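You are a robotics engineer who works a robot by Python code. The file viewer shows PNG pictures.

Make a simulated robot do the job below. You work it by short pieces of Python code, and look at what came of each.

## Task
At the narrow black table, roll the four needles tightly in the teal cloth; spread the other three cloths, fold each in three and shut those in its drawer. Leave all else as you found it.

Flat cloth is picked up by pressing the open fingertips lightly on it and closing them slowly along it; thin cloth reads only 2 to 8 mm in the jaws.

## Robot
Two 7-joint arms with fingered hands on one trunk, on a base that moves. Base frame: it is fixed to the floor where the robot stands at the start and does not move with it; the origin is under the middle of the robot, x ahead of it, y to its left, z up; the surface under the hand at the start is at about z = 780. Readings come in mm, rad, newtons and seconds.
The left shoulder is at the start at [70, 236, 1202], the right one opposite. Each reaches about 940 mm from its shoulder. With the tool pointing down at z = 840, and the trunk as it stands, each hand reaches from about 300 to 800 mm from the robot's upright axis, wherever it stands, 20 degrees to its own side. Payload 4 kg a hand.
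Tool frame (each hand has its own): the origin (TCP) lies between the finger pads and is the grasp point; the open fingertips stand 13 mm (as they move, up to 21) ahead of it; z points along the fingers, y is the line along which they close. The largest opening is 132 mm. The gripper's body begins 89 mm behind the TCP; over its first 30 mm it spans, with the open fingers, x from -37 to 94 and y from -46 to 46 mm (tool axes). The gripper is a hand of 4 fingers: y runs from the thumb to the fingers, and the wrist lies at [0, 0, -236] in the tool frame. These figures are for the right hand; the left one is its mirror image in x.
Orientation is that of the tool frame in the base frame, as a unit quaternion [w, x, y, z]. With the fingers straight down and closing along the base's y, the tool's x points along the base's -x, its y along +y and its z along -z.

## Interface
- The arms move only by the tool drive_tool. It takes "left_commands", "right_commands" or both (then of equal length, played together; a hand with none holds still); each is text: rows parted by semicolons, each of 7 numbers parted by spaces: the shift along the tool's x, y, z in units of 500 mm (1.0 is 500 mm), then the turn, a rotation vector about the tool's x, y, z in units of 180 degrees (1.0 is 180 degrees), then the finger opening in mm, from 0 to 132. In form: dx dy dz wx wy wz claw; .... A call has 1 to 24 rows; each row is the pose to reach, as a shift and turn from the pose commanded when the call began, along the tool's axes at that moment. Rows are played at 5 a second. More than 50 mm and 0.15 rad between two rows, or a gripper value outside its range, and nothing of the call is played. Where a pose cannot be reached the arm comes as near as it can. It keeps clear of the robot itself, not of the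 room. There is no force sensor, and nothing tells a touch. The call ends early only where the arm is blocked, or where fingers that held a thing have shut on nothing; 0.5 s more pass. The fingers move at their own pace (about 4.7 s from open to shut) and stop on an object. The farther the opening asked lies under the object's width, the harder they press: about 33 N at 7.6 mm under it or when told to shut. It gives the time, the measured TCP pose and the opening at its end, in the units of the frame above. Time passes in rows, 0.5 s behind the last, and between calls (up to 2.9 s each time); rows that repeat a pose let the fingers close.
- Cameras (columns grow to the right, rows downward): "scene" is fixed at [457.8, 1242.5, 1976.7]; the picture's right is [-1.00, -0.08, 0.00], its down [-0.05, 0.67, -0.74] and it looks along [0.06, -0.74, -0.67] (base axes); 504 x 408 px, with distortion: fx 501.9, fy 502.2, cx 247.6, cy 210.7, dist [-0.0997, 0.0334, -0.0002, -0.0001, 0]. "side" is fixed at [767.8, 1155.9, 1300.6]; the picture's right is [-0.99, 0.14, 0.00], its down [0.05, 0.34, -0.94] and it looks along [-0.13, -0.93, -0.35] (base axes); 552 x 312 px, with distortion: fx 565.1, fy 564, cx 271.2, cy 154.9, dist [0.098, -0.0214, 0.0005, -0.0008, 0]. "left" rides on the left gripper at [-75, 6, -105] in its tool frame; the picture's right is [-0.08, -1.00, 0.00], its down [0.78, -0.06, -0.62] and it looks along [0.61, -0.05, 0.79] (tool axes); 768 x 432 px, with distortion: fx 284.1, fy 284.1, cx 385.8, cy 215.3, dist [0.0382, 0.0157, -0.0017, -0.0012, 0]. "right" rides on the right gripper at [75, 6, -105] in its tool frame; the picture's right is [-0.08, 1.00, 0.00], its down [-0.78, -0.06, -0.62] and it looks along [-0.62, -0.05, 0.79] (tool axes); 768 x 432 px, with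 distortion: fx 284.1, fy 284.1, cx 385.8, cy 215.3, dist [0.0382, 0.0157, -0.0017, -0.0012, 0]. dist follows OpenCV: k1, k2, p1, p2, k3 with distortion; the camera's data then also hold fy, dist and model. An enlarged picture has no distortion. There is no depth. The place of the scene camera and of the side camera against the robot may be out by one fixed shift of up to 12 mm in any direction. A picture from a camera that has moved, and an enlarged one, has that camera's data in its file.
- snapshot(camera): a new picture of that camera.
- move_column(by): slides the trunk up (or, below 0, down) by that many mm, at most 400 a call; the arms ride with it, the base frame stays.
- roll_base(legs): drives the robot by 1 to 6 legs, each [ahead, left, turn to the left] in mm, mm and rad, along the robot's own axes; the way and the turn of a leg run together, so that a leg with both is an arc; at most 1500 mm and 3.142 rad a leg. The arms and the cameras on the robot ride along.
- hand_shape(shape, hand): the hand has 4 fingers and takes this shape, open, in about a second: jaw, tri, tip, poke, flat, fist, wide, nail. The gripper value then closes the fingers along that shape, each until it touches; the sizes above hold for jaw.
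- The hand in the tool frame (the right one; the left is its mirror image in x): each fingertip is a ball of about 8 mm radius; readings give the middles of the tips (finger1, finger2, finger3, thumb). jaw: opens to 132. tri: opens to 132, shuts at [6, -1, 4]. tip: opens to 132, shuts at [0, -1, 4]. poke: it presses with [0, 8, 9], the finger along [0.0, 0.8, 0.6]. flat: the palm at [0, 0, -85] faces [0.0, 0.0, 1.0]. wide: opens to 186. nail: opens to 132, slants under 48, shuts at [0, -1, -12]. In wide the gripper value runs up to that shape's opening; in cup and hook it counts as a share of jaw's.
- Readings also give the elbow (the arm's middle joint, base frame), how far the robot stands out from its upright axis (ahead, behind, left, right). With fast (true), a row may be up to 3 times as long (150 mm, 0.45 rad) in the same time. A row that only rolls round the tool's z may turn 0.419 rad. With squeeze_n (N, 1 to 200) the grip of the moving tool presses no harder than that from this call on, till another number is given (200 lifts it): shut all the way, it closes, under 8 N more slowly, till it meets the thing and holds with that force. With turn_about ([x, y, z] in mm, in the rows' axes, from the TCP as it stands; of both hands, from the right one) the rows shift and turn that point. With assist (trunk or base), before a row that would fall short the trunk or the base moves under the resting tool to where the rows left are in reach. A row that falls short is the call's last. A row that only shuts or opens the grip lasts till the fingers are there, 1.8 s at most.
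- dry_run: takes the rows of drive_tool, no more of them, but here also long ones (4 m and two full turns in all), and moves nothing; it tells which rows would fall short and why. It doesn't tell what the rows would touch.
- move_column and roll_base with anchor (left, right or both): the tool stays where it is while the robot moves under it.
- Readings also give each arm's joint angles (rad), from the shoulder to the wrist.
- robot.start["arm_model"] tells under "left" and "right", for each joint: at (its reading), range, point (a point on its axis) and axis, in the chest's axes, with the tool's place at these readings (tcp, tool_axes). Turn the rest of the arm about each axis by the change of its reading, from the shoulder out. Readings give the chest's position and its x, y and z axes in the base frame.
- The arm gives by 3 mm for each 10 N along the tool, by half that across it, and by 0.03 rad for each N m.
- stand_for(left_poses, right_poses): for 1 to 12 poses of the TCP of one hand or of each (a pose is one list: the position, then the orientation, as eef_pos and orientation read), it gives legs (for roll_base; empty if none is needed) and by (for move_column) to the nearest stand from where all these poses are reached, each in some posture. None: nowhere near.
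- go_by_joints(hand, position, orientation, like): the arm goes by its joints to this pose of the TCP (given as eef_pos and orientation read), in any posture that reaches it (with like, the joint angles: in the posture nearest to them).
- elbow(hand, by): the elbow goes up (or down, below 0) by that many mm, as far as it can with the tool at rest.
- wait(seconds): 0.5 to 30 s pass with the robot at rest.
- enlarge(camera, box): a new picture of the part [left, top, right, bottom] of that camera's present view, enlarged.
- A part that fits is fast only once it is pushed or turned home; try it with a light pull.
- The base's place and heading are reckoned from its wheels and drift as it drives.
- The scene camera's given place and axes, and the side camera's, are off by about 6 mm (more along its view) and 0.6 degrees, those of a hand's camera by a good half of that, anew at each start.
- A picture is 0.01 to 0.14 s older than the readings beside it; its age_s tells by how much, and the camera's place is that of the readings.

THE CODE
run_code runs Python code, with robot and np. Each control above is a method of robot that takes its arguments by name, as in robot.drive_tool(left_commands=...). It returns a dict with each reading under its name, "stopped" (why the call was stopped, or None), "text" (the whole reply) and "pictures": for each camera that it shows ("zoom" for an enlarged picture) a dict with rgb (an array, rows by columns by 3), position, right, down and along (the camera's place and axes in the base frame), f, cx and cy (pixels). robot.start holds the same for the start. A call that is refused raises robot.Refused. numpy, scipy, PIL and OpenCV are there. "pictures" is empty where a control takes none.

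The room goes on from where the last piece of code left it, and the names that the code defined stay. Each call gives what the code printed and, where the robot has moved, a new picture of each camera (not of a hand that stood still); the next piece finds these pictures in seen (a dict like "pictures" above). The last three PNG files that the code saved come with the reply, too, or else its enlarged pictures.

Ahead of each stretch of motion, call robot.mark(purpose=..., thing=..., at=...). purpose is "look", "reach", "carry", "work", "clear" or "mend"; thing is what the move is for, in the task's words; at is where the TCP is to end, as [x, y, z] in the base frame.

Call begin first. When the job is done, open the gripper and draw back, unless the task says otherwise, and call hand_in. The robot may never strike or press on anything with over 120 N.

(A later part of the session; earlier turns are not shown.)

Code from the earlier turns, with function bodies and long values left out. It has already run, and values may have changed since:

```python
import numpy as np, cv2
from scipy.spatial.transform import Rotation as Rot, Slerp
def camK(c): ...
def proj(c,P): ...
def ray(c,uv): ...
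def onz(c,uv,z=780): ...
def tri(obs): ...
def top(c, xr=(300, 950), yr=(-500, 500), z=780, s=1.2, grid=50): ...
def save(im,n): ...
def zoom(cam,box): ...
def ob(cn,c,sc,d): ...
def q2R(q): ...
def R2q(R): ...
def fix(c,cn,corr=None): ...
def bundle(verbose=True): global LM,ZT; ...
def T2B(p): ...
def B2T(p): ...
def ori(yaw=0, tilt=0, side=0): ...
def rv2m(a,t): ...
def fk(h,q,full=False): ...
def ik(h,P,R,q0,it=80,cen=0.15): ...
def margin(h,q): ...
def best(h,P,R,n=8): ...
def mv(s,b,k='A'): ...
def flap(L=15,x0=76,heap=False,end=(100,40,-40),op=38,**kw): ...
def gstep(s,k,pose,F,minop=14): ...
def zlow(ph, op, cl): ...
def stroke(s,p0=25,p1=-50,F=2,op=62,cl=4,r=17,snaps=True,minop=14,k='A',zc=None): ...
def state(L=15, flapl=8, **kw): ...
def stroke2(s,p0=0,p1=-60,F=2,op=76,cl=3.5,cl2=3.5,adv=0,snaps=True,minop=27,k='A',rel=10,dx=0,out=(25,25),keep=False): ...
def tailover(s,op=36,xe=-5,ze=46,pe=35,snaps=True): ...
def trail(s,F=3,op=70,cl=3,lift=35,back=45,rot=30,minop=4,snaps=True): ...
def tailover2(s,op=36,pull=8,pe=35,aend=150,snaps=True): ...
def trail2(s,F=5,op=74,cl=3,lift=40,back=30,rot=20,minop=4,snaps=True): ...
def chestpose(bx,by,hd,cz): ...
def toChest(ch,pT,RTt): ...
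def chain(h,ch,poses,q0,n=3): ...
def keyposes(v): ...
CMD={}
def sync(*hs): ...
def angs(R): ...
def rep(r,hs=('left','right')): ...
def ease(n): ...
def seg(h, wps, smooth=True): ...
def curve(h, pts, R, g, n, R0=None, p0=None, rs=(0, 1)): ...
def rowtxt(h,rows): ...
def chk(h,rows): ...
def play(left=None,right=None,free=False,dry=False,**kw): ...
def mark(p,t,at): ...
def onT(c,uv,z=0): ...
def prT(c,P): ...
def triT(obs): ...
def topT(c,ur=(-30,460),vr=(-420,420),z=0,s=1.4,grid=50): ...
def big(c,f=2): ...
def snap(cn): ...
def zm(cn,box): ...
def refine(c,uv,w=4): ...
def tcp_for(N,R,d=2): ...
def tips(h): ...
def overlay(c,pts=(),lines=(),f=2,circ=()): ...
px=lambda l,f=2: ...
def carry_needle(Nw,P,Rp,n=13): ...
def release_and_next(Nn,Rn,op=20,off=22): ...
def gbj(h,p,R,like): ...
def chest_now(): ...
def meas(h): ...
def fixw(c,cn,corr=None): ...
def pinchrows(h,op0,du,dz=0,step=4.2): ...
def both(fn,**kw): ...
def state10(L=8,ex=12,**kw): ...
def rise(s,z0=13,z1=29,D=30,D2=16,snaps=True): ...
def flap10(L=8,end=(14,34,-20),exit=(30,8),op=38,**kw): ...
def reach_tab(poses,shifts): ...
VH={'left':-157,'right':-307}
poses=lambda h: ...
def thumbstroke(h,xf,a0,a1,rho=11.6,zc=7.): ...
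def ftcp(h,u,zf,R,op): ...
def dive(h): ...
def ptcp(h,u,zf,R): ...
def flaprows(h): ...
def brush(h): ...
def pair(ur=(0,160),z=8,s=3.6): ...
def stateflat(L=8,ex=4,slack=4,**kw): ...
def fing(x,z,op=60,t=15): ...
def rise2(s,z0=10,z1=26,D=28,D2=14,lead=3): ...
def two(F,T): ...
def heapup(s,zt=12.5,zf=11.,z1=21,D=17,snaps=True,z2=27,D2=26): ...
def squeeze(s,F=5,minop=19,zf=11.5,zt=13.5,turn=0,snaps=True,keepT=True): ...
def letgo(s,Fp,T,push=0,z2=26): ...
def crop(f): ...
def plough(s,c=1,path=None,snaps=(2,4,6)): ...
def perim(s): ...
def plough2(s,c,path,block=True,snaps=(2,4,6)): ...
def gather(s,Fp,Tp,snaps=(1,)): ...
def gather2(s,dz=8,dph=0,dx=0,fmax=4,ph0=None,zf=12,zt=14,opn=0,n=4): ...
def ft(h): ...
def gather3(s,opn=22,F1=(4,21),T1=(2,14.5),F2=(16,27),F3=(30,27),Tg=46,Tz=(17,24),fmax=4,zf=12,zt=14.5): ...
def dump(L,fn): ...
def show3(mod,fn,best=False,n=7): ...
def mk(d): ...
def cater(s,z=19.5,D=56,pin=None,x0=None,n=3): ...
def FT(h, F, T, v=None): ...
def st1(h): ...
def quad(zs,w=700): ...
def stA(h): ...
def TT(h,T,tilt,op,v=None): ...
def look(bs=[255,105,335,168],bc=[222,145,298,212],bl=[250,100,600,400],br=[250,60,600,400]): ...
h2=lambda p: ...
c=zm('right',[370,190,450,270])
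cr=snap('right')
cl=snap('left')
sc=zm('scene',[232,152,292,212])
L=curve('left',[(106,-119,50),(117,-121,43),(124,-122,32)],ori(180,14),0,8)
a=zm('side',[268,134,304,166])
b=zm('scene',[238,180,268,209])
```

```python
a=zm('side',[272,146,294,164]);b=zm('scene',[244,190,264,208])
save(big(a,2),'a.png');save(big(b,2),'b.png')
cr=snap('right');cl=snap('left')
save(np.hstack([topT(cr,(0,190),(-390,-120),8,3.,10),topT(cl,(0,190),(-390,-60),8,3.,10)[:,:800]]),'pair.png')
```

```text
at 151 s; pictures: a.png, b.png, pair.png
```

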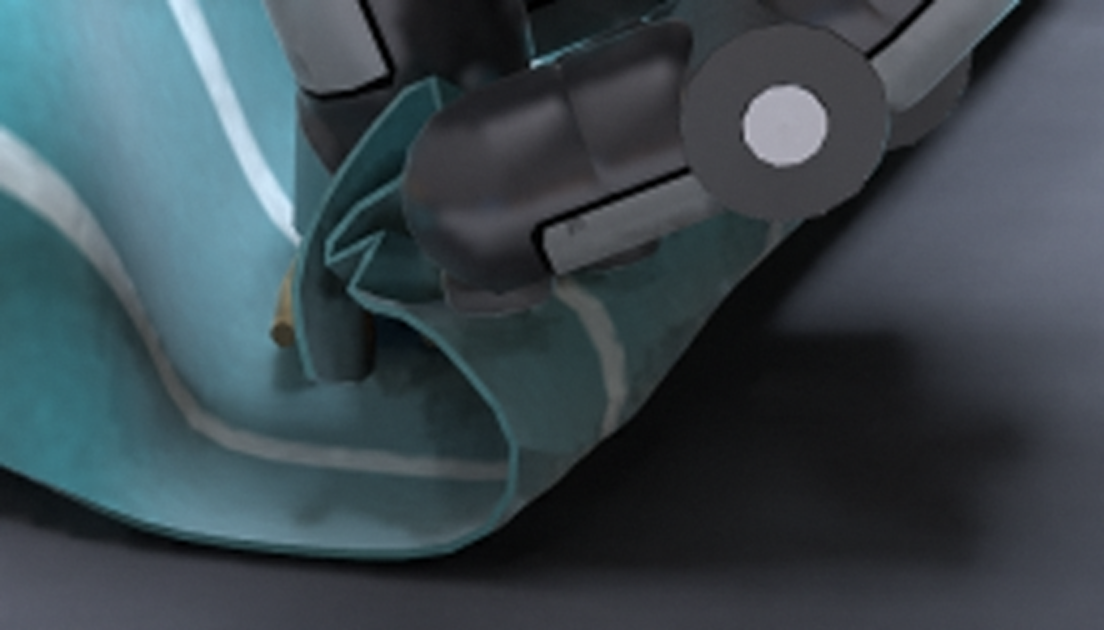

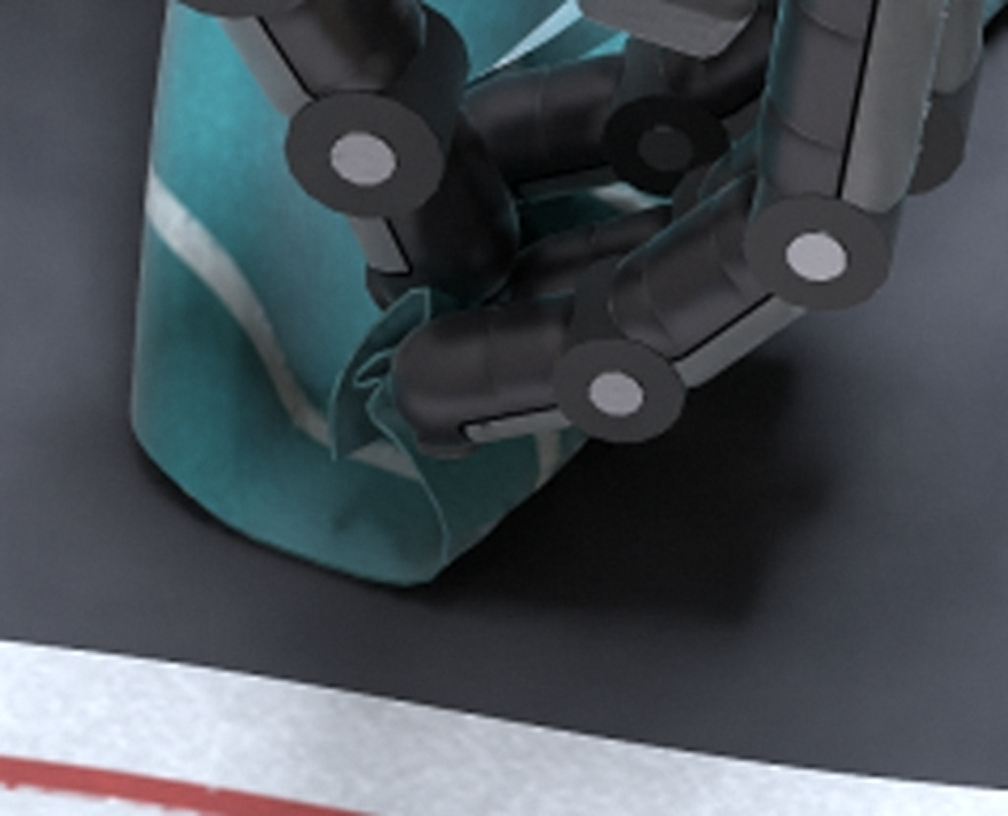

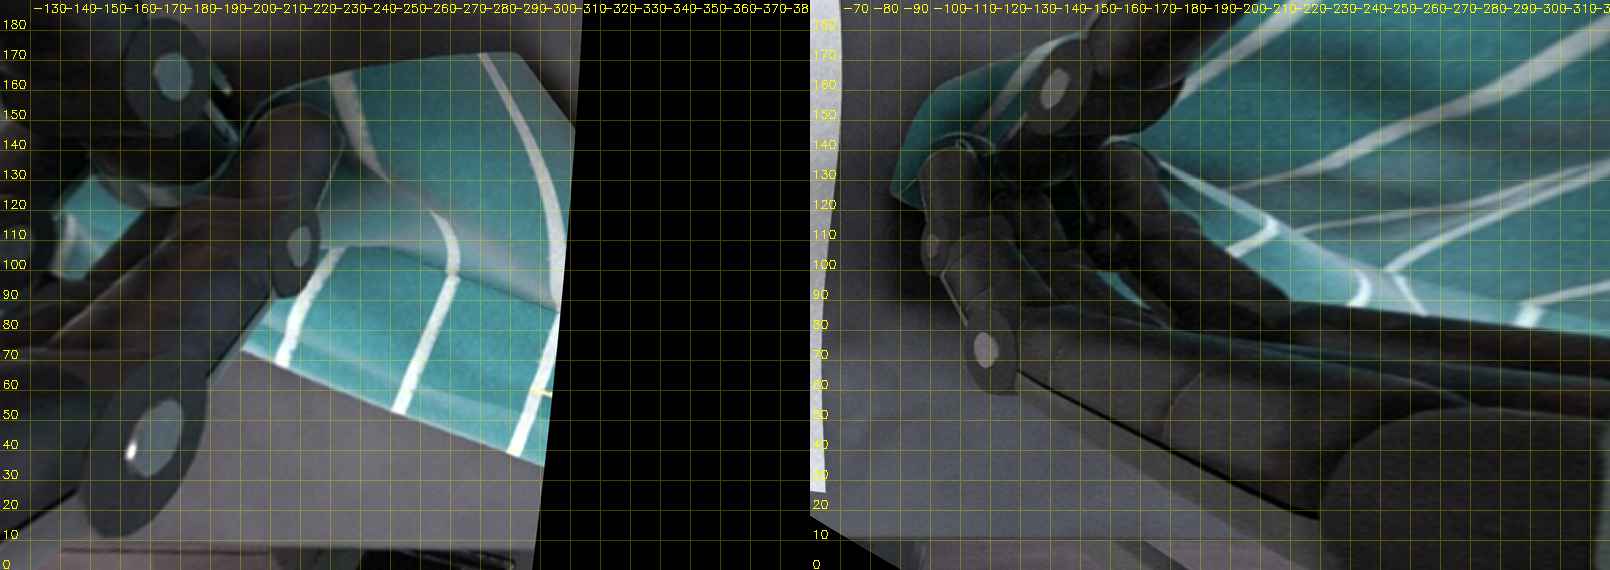

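```python
p,R=CMD['left'];e=np.array([np.cos(np.radians(20)),-np.sin(np.radians(20)),0])
L=[(p+e*2+[0,0,-2],R,0),(p+e*5+[0,0,-3],R,6),(p+e*8+[0,0,-3],R,12),(p+e*9.5+[0,0,-2],R,17),(p+e*9+[0,0,5],R,21),(p+e*6+[0,0,16],R,21)]
def oriP(yaw,tilt): return Rot.from_rotvec([0,0,np.radians(yaw)]).as_matrix()@ori(180,tilt)
L+=curve('left',[(108,-128,60),(70,-150,58)],oriP(-20,20),12,7,R0=R,p0=L[-1][0])
mark('clear','flap of the teal cloth',L[-1][0])
play(left=L,dry=True)
r=play(left=L,free=True)
a=zm('side',[262,125,312,166]);b=zm('scene',[232,165,282,209])
save(quad([a,b,zm('left',[300,60,560,380]),zm('right',[340,0,560,300])]),'z.png')
cr=snap('right');cl=snap('left')
save(np.hstack([topT(cl,(0,190),(-330,-60),8,3.,10),topT(cr,(0,190),(-390,-150),8,3.,10)]),'pair.png')
```

```text
{'left': array([11.7  ,  0.052])} 13
every row is in reach
left fingertips at the last pose, as now bent (base frame): [[508.0, -152.0, 853.0], [490.0, -169.0, 846.0], [490.0, -195.0, 852.0], [503.0, -175.0, 856.0]]
left t=154.5 [  68.9 -150.2   58.3] {'tilt': 19.0, 'side': -6.9, 'yaw': 160.2} open 13.0 err [-1.1 -0.2  0.3] q [ 1.96  0.2  -2.14  2.32 -1.09 -0.36  0.34]
at 155 s; pictures: scene, left, side, z.png, pair.png
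```

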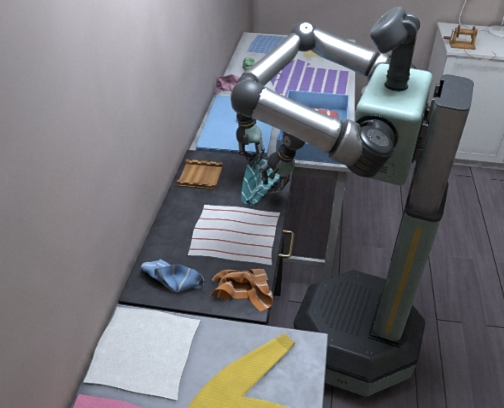

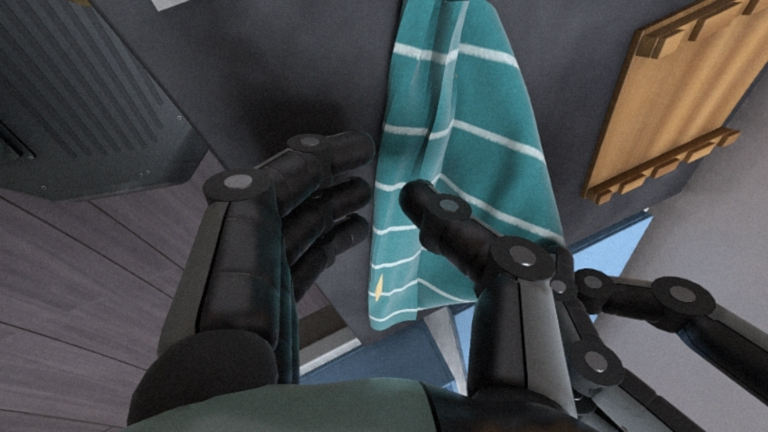

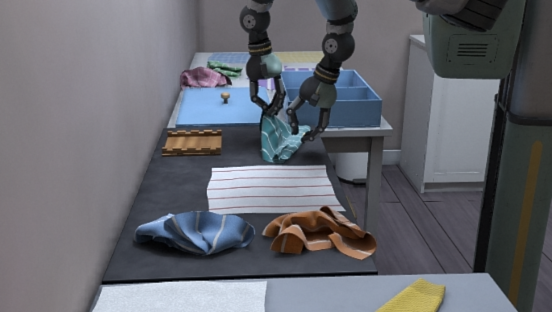

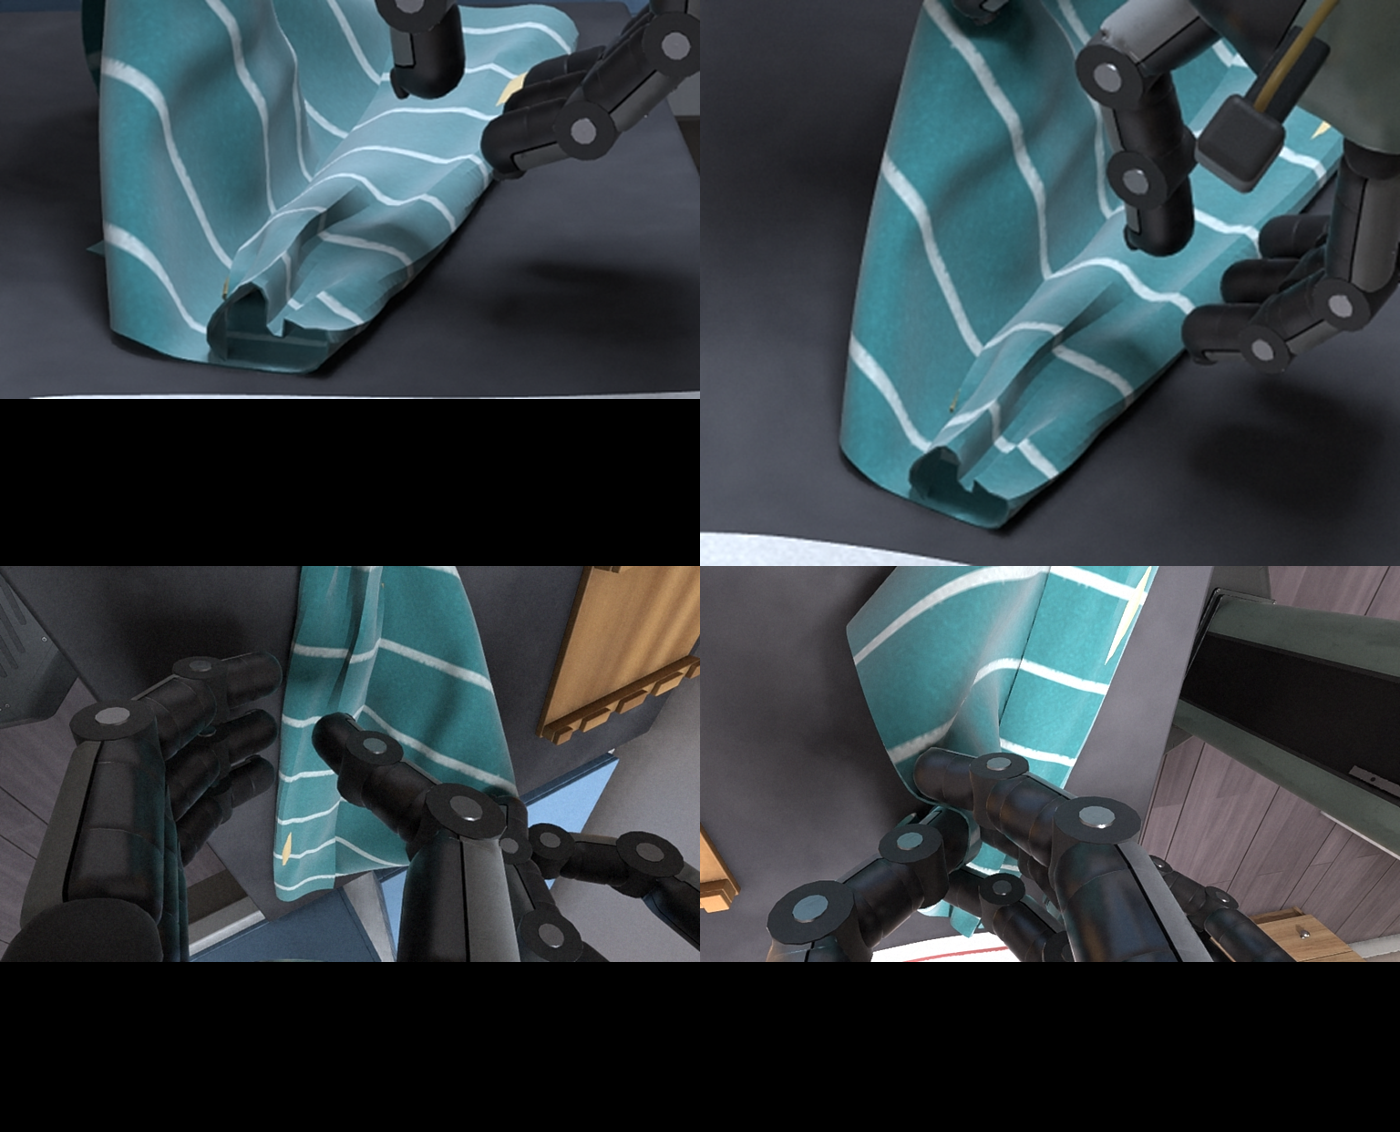

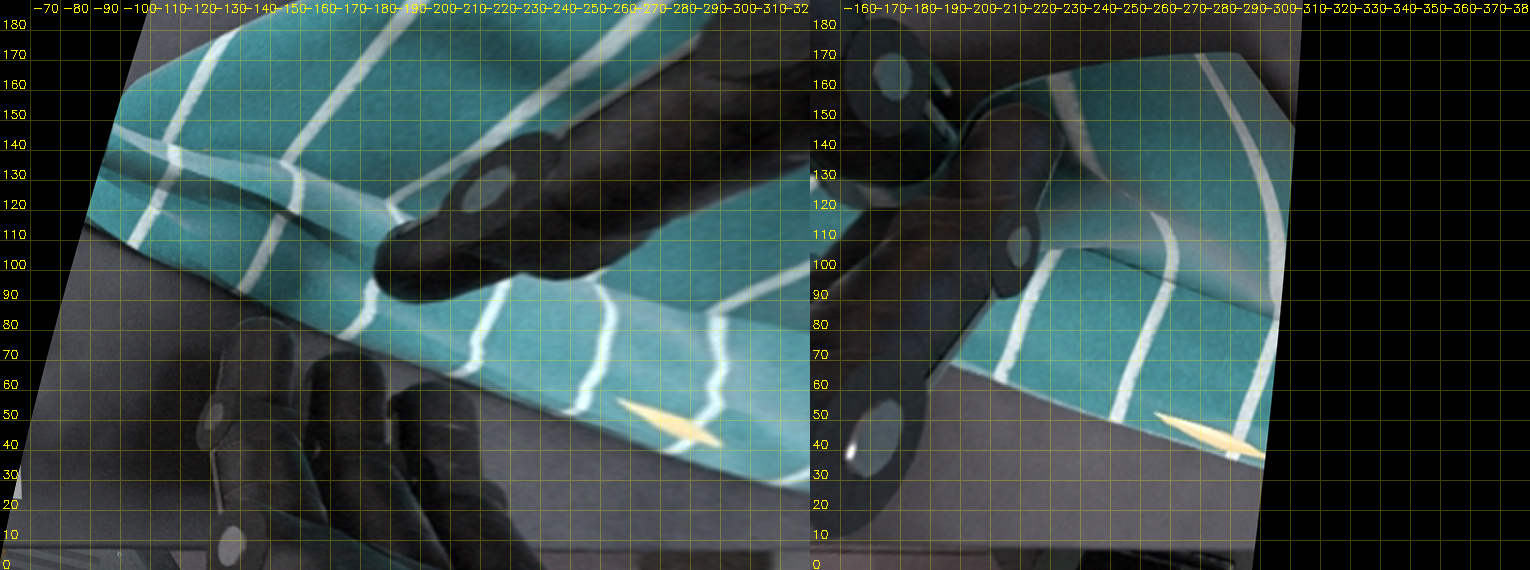

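```python
PF={'o':np.array([103.6,-223.3,0]),'a':-19.5}
def PK_(e,w,z):
    a=np.radians(PF['a']);return PF['o']+e*np.array([np.cos(a),np.sin(a),0])+w*np.array([-np.sin(a),np.cos(a),0])+[0,0,z]
def fin(e,w,z,tilt,op):
    R=oriP(PF['a'],tilt);return PK_(e,w,z)-R@np.array([0,8+op/2,5.]),R,op
p,R,op=fin(-37,12,20.0,24,8)
L=curve('left',[p+[-3,1,18],p],R,op,7)
es=[-33,-28,-22,-16,-10,-5,-1]
L+=[fin(e,12,20.0,24,8) for e in es]
R2=oriP(-19.5,-22);tc=lambda e,w,z:PK_(e,w,z)-R2@np.array([0,-1,5.])
Rr=curve('right',[tc(58,-18,80),tc(72,-26,64)],R2,0,7)
for e in es:
    s=(e+37)/36;Rr.append((tc(72+4.5*s,-26,64-11*s),R2,0))
mark('work','roll the needles in the teal cloth',L[-1][0])
play(left=L,right=Rr,dry=True)
```

```text
{'left': array([14.343,  0.01 ]), 'right': array([8.475, 0.057])} 14
every row is in reach
left fingertips at the last pose, as now bent (base frame): [[539.0, -216.0, 816.0], [530.0, -237.0, 816.0], [520.0, -258.0, 816.0], [554.0, -248.0, 829.0]]
right fingertips at the last pose, as now bent (base frame): [[584.0, -327.0, 853.0], [578.0, -299.0, 853.0], [603.0, -285.0, 853.0], [592.0, -305.0, 851.0]]
at 155 s; pictures: scene, side
```

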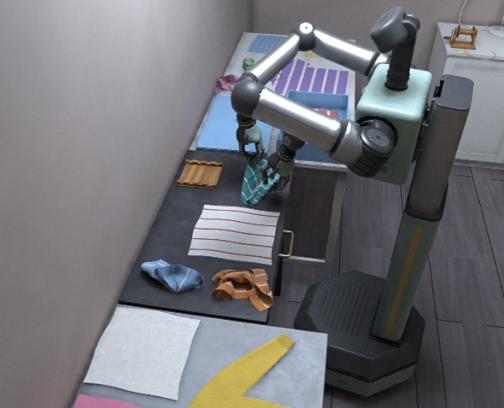

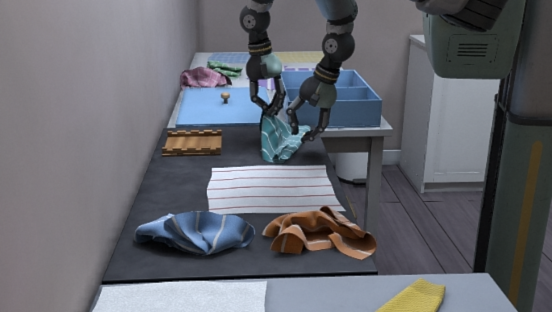

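```python
r=play(left=L,right=Rr)
def look2():
    for h in VH: print(h,tips(h).round(1).tolist())
    save(quad([zm('side',[245,118,320,166]),zm('scene',[222,150,292,209]),zm('left',[280,0,560,400]),zm('right',[300,0,600,340])]),'z.png')
    cr=snap('right');cl=snap('left')
    save(np.hstack([topT(cl,(0,220),(-330,-60),8,2.8,10),topT(cr,(0,220),(-420,-150),8,2.8,10)]),'pair.png')
look2()
```

```text
left t=157.9 [ 115.9 -215.    29. ] {'tilt': 22.5, 'side': -8.1, 'yaw': 160.2} open 8.4 err [ 0.8 -0.4 -0.4] q [ 1.87  0.08 -2.16  2.05 -1.04 -0.39  0.23]
right t=157.9 [ 168.3 -273.3   58.5] {'tilt': -20.8, 'side': 7.8, 'yaw': 160.8} open 0.0 err [0.4 0.4 0.5] q [ 1.77 -0.01 -2.21  1.07 -1.25  0.82 -0.44]
left [[115.6, -189.9, 19.6], [108.1, -212.1, 18.8], [99.2, -233.5, 19.9], [129.1, -219.8, 32.2]]
right [[165.2, -295.8, 53.8], [156.8, -268.6, 54.6], [180.3, -253.5, 54.3], [171.2, -274.2, 54.0]]
at 158 s; pictures: scene, right, left, side, z.png, pair.png
```

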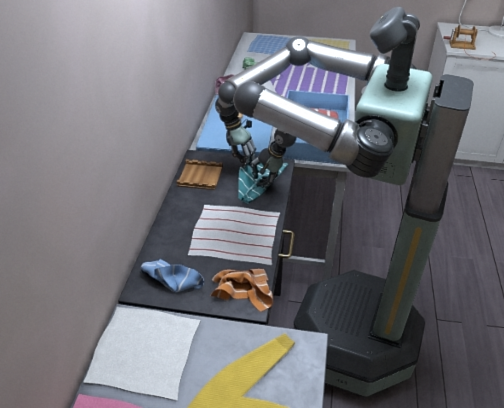

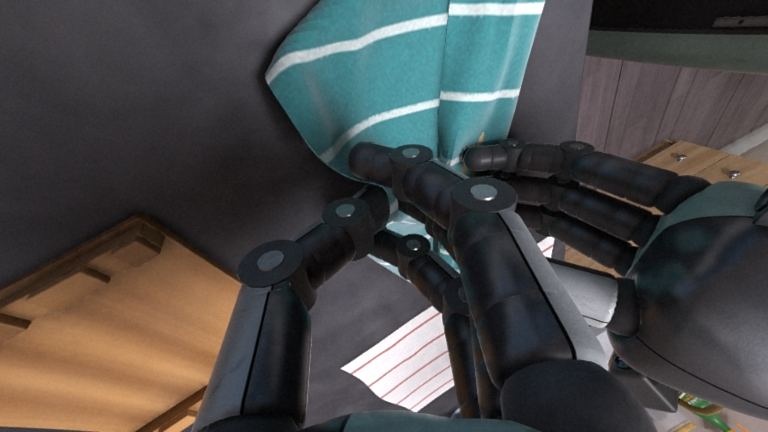

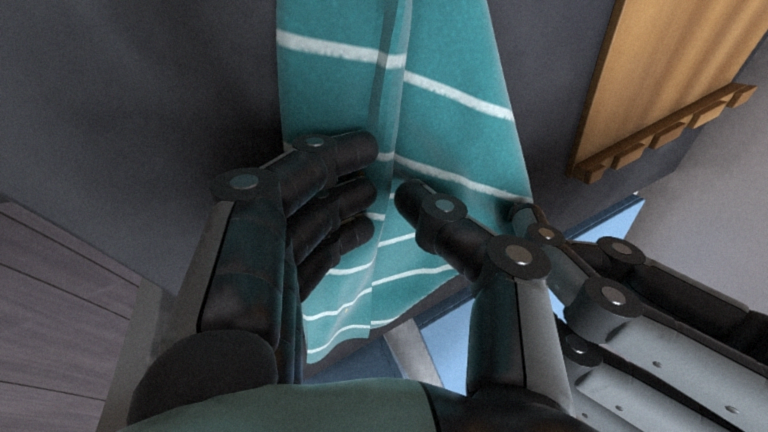

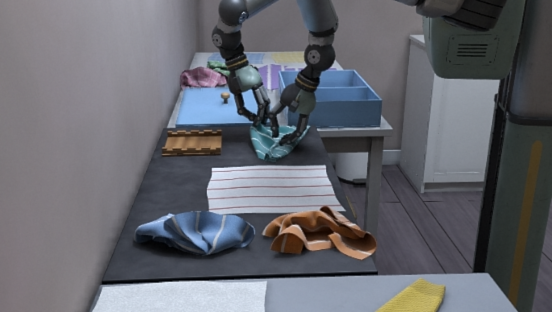

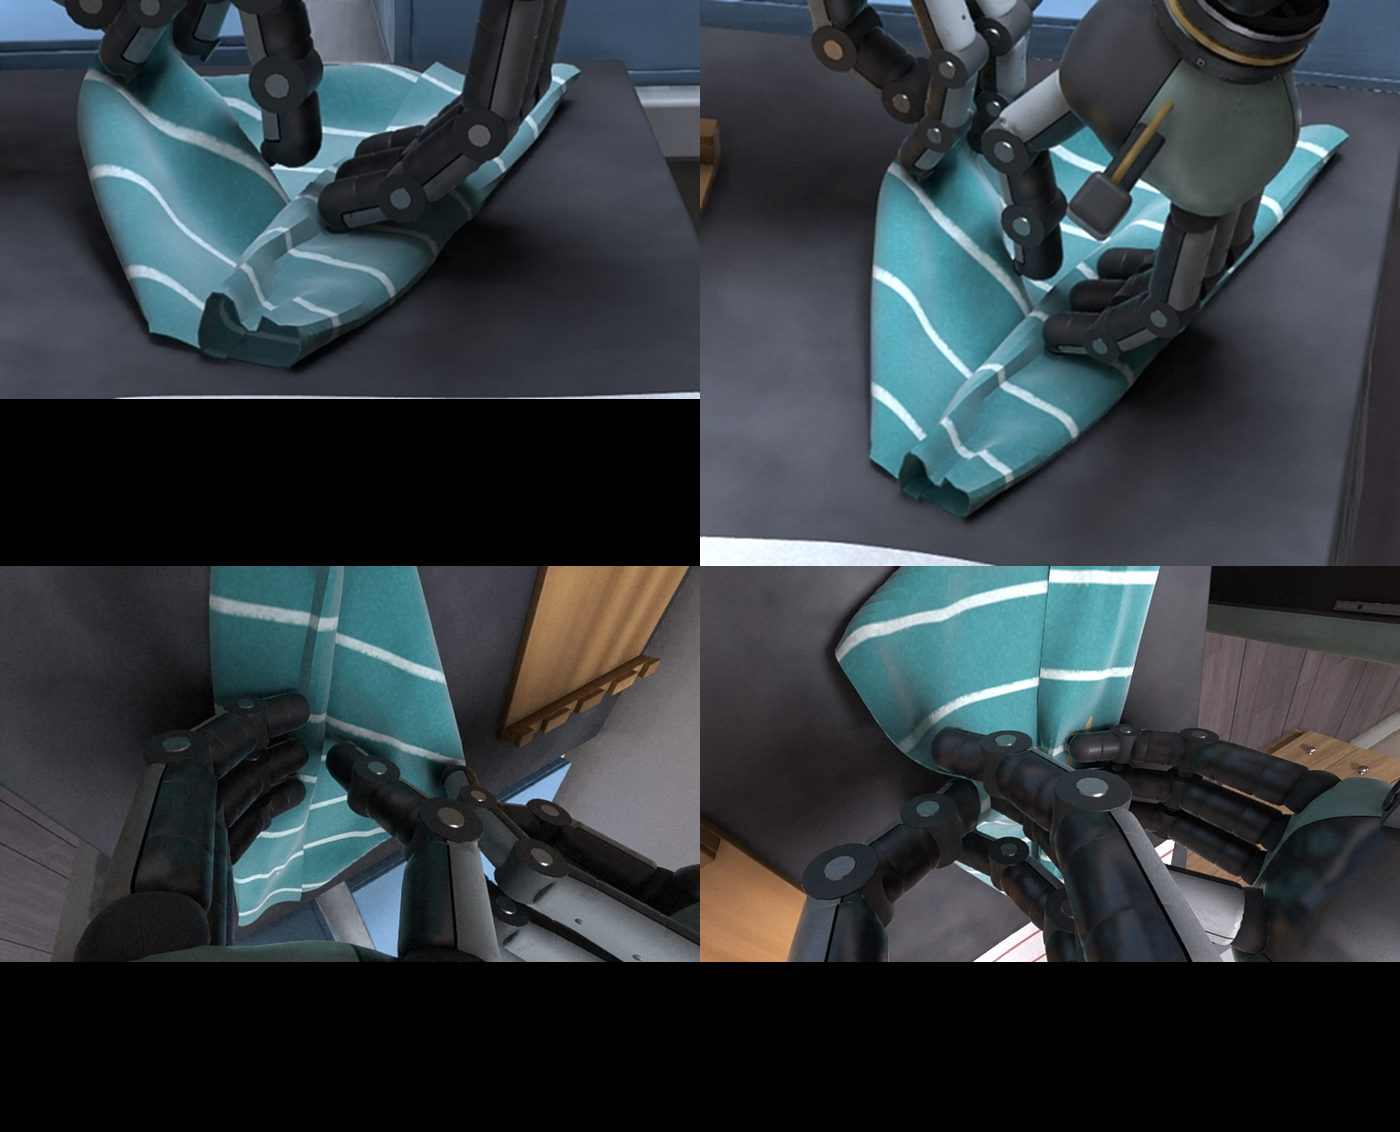

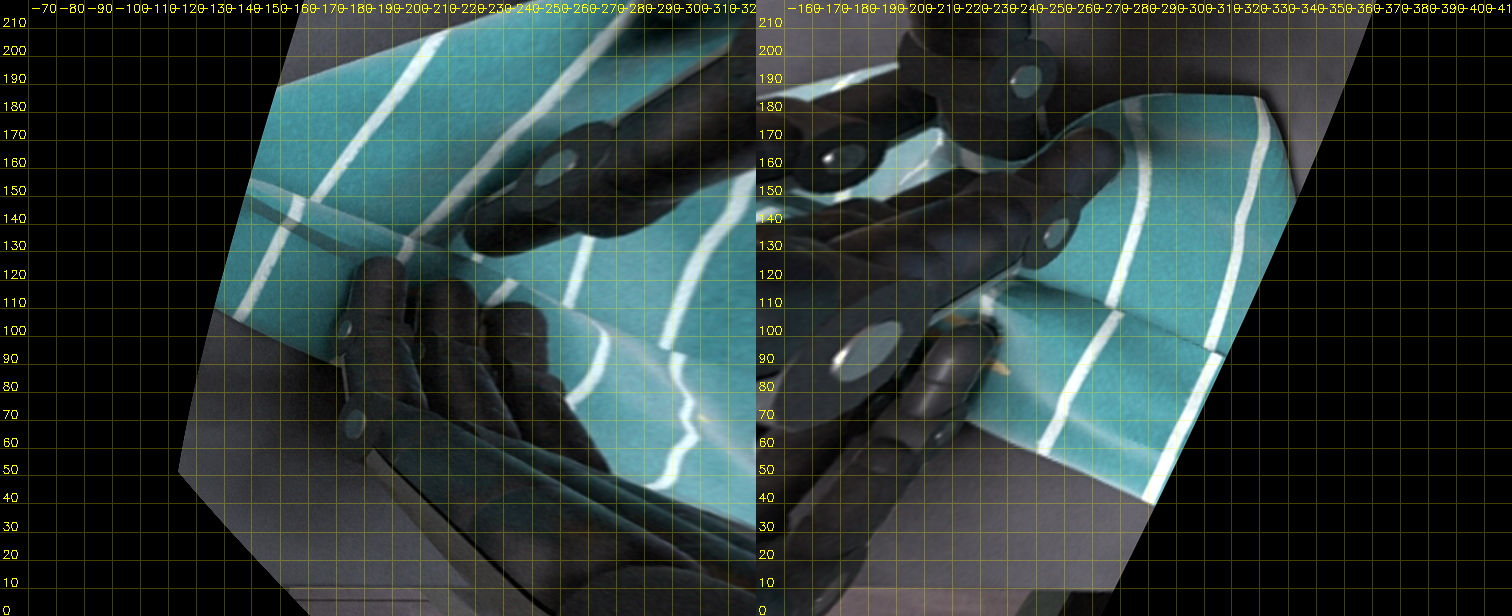

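```python
save(quad([zm('left',[290,240,420,370]),zm('right',[390,0,550,170]),zm('side',[258,146,286,165]),zm('side',[280,120,318,140])]),'z.png')
```

```text
at 158 s; pictures: z.png
```

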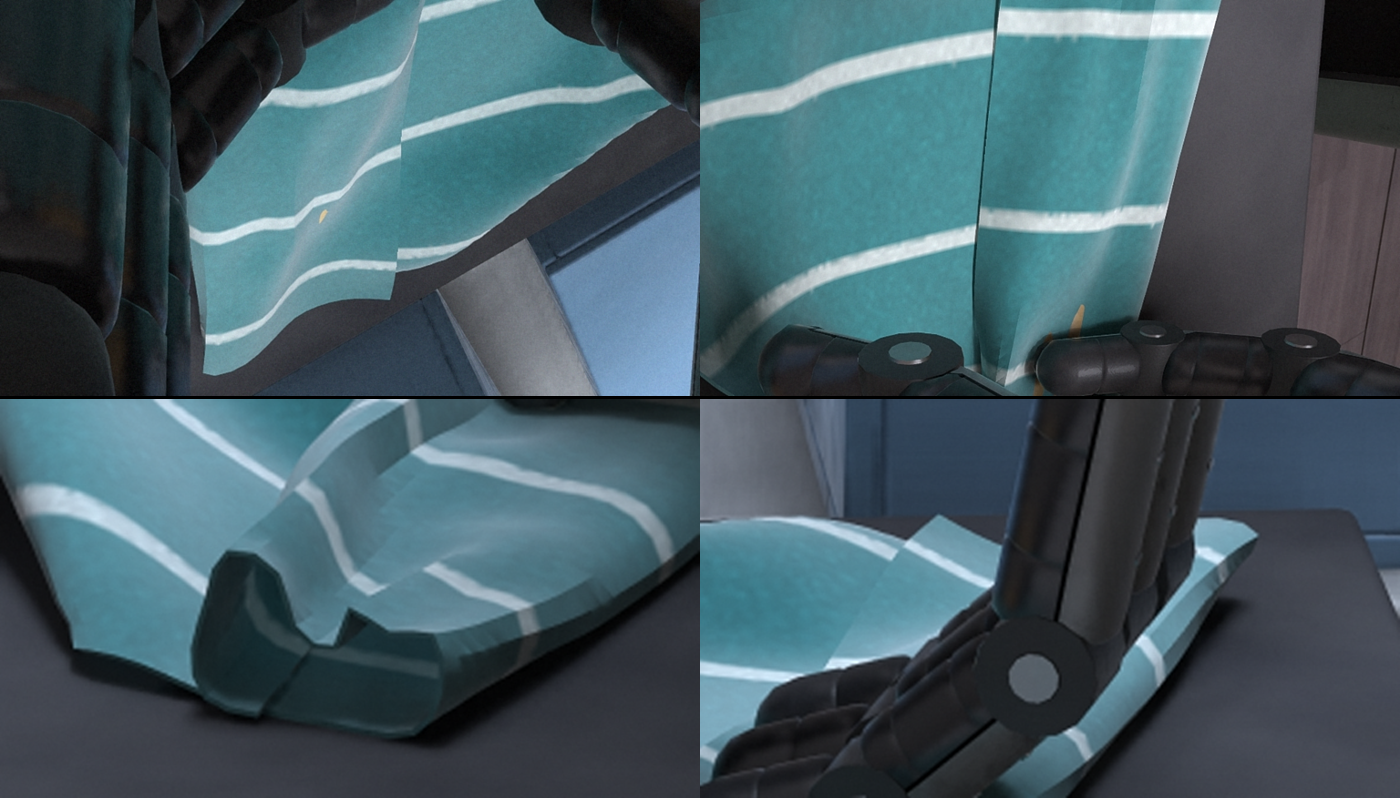

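```python
es=[3,8,13,18,22,25]
L=[fin(e,12,19.2,24,8) for e in es]
Rr=[(tc(e,w,z),R2,0) for e,w,z in((81,-27,49),(86,-28,43),(90,-28,37),(93,-28,31),(95,-28,26),(96,-28,23))]
mark('work','roll the needles in the teal cloth',L[-1][0])
play(left=L,right=Rr,dry=True)
r=play(left=L,right=Rr)
look2()
```

```text
{'left': array([5., 0.]), 'right': array([7.874, 0.   ])} 6
every row is in reach
left fingertips at the last pose, as now bent (base frame): [[564.0, -227.0, 816.0], [555.0, -248.0, 815.0], [545.0, -269.0, 815.0], [576.0, -258.0, 828.0]]
right fingertips at the last pose, as now bent (base frame): [[601.0, -337.0, 823.0], [595.0, -309.0, 823.0], [620.0, -295.0, 823.0], [609.0, -315.0, 822.0]]
left t=160.3 [ 139.9 -223.8   27.7] {'tilt': 22.6, 'side': -8.2, 'yaw': 160.3} open 8.4 err [ 0.3 -0.5 -0.9] q [ 1.87  0.08 -2.18  1.97 -1.   -0.35  0.15]
right t=160.3 [ 185.4 -282.    28.2] {'tilt': -20.8, 'side': 7.8, 'yaw': 160.7} open 0.0 err [-0.3  0.1  0.2] q [ 1.7  -0.08 -2.31  0.91 -1.22  0.89 -0.5 ]
left [[139.6, -198.7, 18.3], [132.1, -220.9, 17.5], [123.2, -242.3, 18.6], [153.2, -228.6, 30.9]]
right [[182.2, -304.5, 23.5], [173.9, -277.3, 24.3], [197.5, -262.2, 24.0], [188.3, -282.9, 23.7]]
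at 160 s; pictures: scene, right, left, side, z.png, pair.png
```

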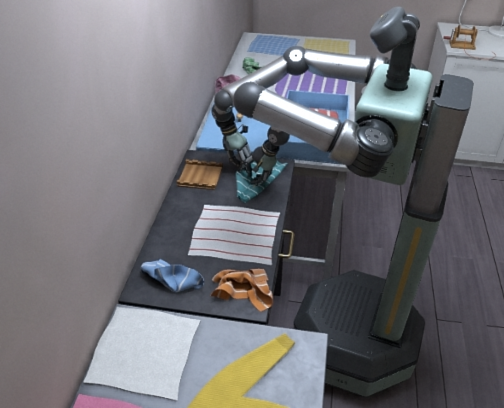

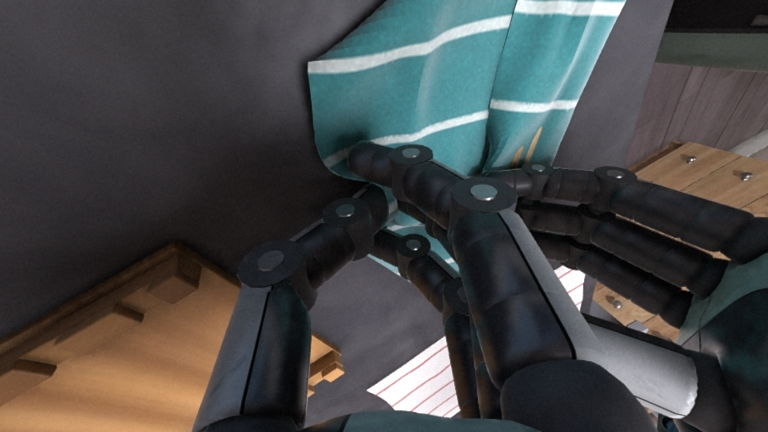

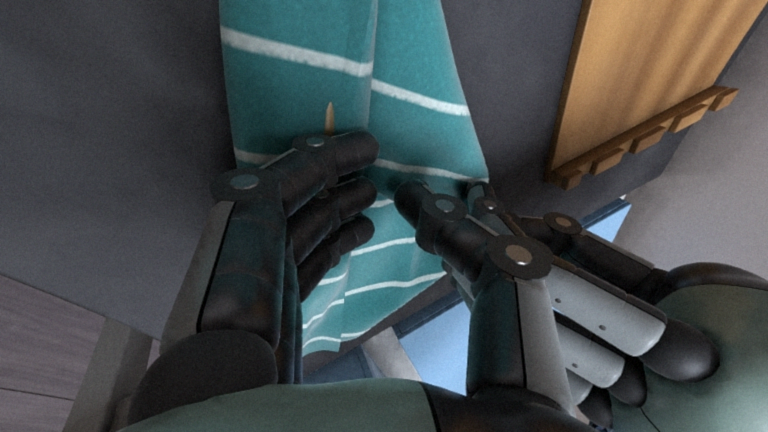

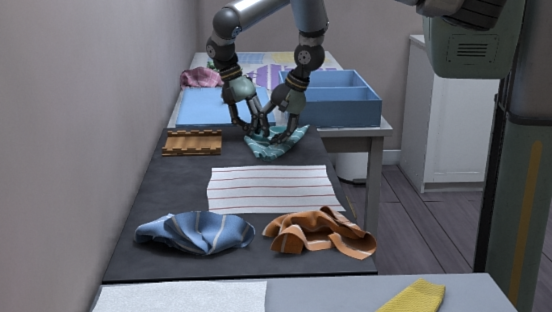

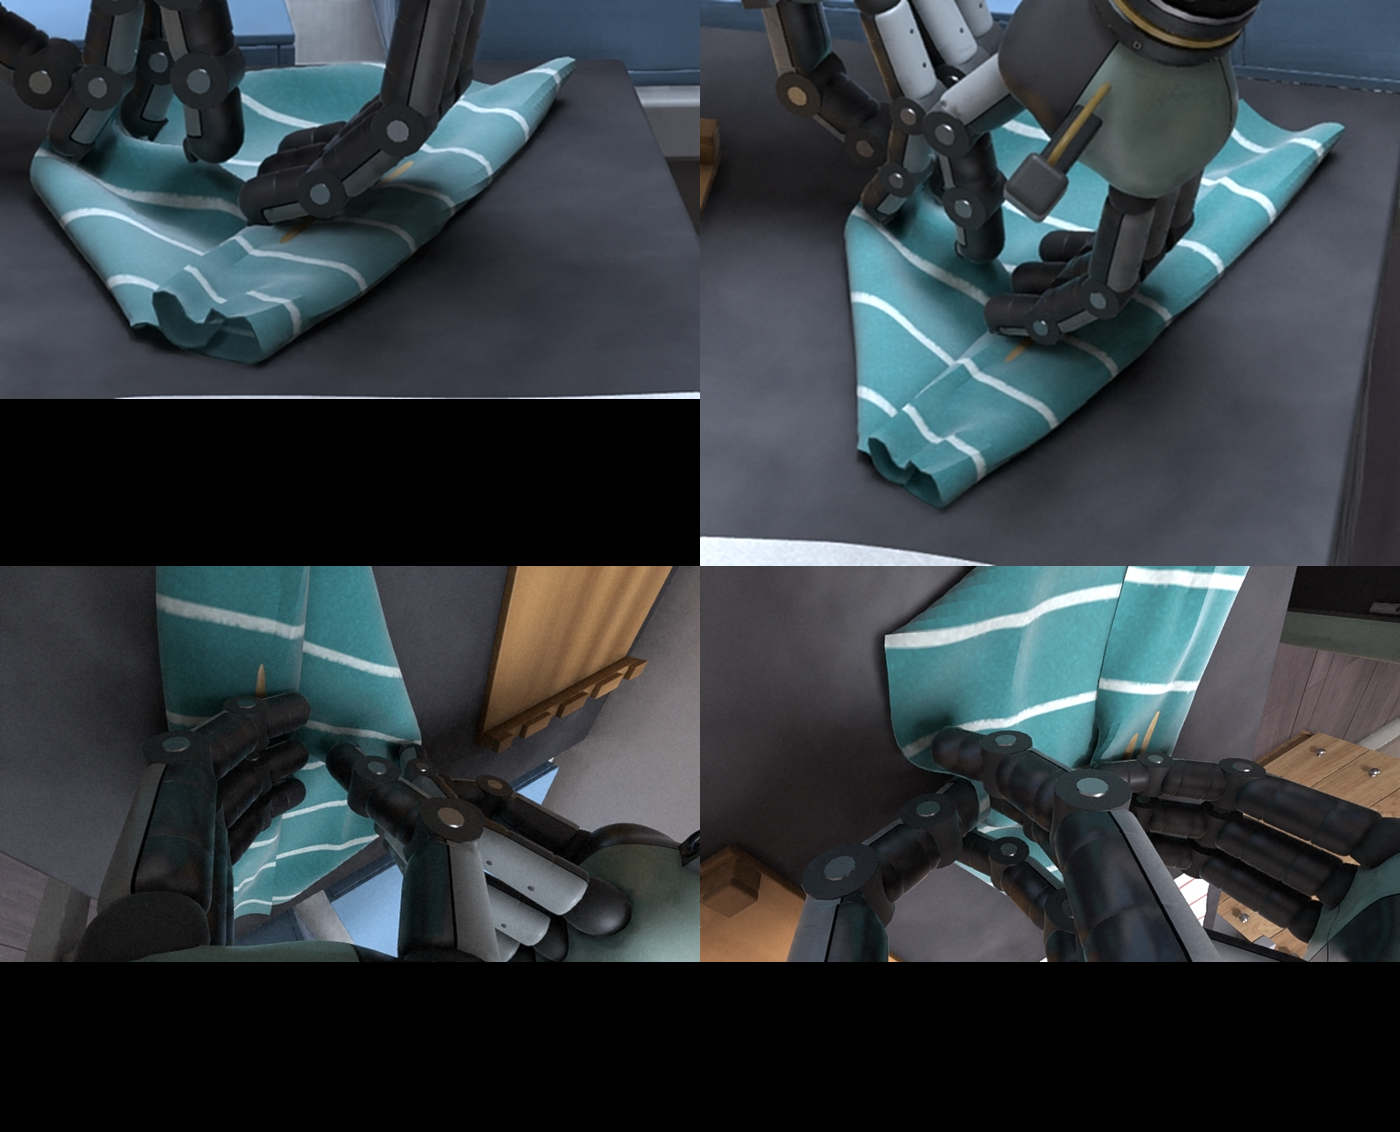

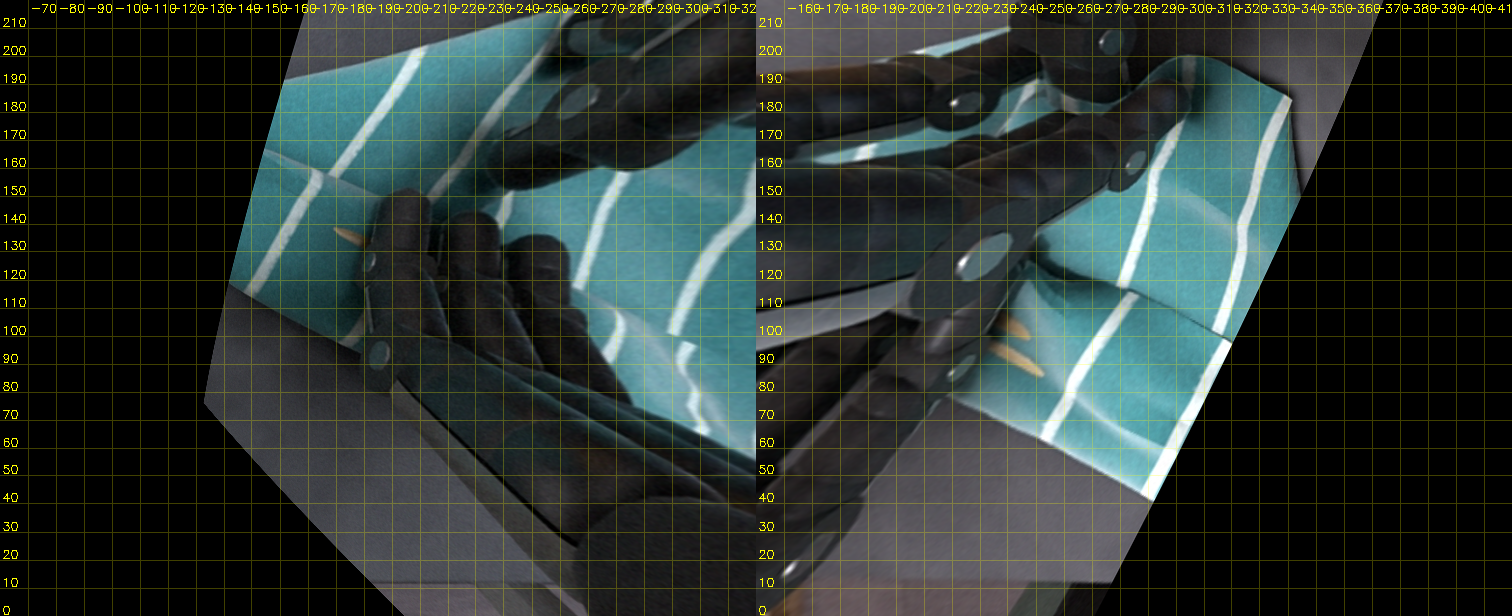

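```python
p0=CMD['left'][0]
L=curve('left',[p0+[-3,1,14],(118,-190,62),(100,-150,66)],oriP(-6,10),40,12,rs=(.15,1))
R3=oriP(0,-16);tcT=lambda u,v,z,R:np.array([u,v,z])-R@np.array([0,-1,5.])
Rr=[(CMD['right'][0],R2,0)]*3+curve('right',[tcT(193,-262,22,R3),tcT(203,-238,21,R3),tcT(207,-216,19,R3)],R3,0,11)
mark('work','square up the teal cloth',Rr[-1][0])
play(left=L,right=Rr,dry=True)
r=play(left=L,right=Rr,free=True)
look2()
```

```text
{'left': array([11.981,  0.033]), 'right': array([7.993, 0.032])} 14
every row is in reach
left fingertips at the last pose, as now bent (base frame): [[523.0, -151.0, 856.0], [519.0, -174.0, 855.0], [515.0, -196.0, 856.0], [544.0, -178.0, 862.0]]
right fingertips at the last pose, as now bent (base frame): [[636.0, -273.0, 819.0], [621.0, -249.0, 818.0], [640.0, -227.0, 819.0], [637.0, -250.0, 819.0]]
left t=164.1 [ 100.7 -150.1   65.9] {'tilt': 9.8, 'side': -1.0, 'yaw': 174.0} open 38.6 err [ 0.7 -0.1 -0.1] q [ 1.95  0.27 -2.1   2.12 -1.09 -0.06  0.34]
right t=164.1 [ 207.3 -215.6   24.1] {'tilt': -16.0, 'side': -0.1, 'yaw': -180.0} open 0.0 err [-0.1  0.4  0. ] q [ 1.71 -0.33 -2.45  0.8  -1.12  0.93 -0.65]
left [[76.3, -123.9, 56.1], [74.2, -147.5, 55.7], [71.6, -170.5, 56.1], [130.8, -152.9, 66.6]]
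right [[212.3, -237.9, 20.0], [195.5, -215.0, 19.0], [212.6, -193.0, 20.3], [210.8, -215.5, 20.0]]
at 164 s; pictures: scene, right, left, side, z.png, pair.png
```

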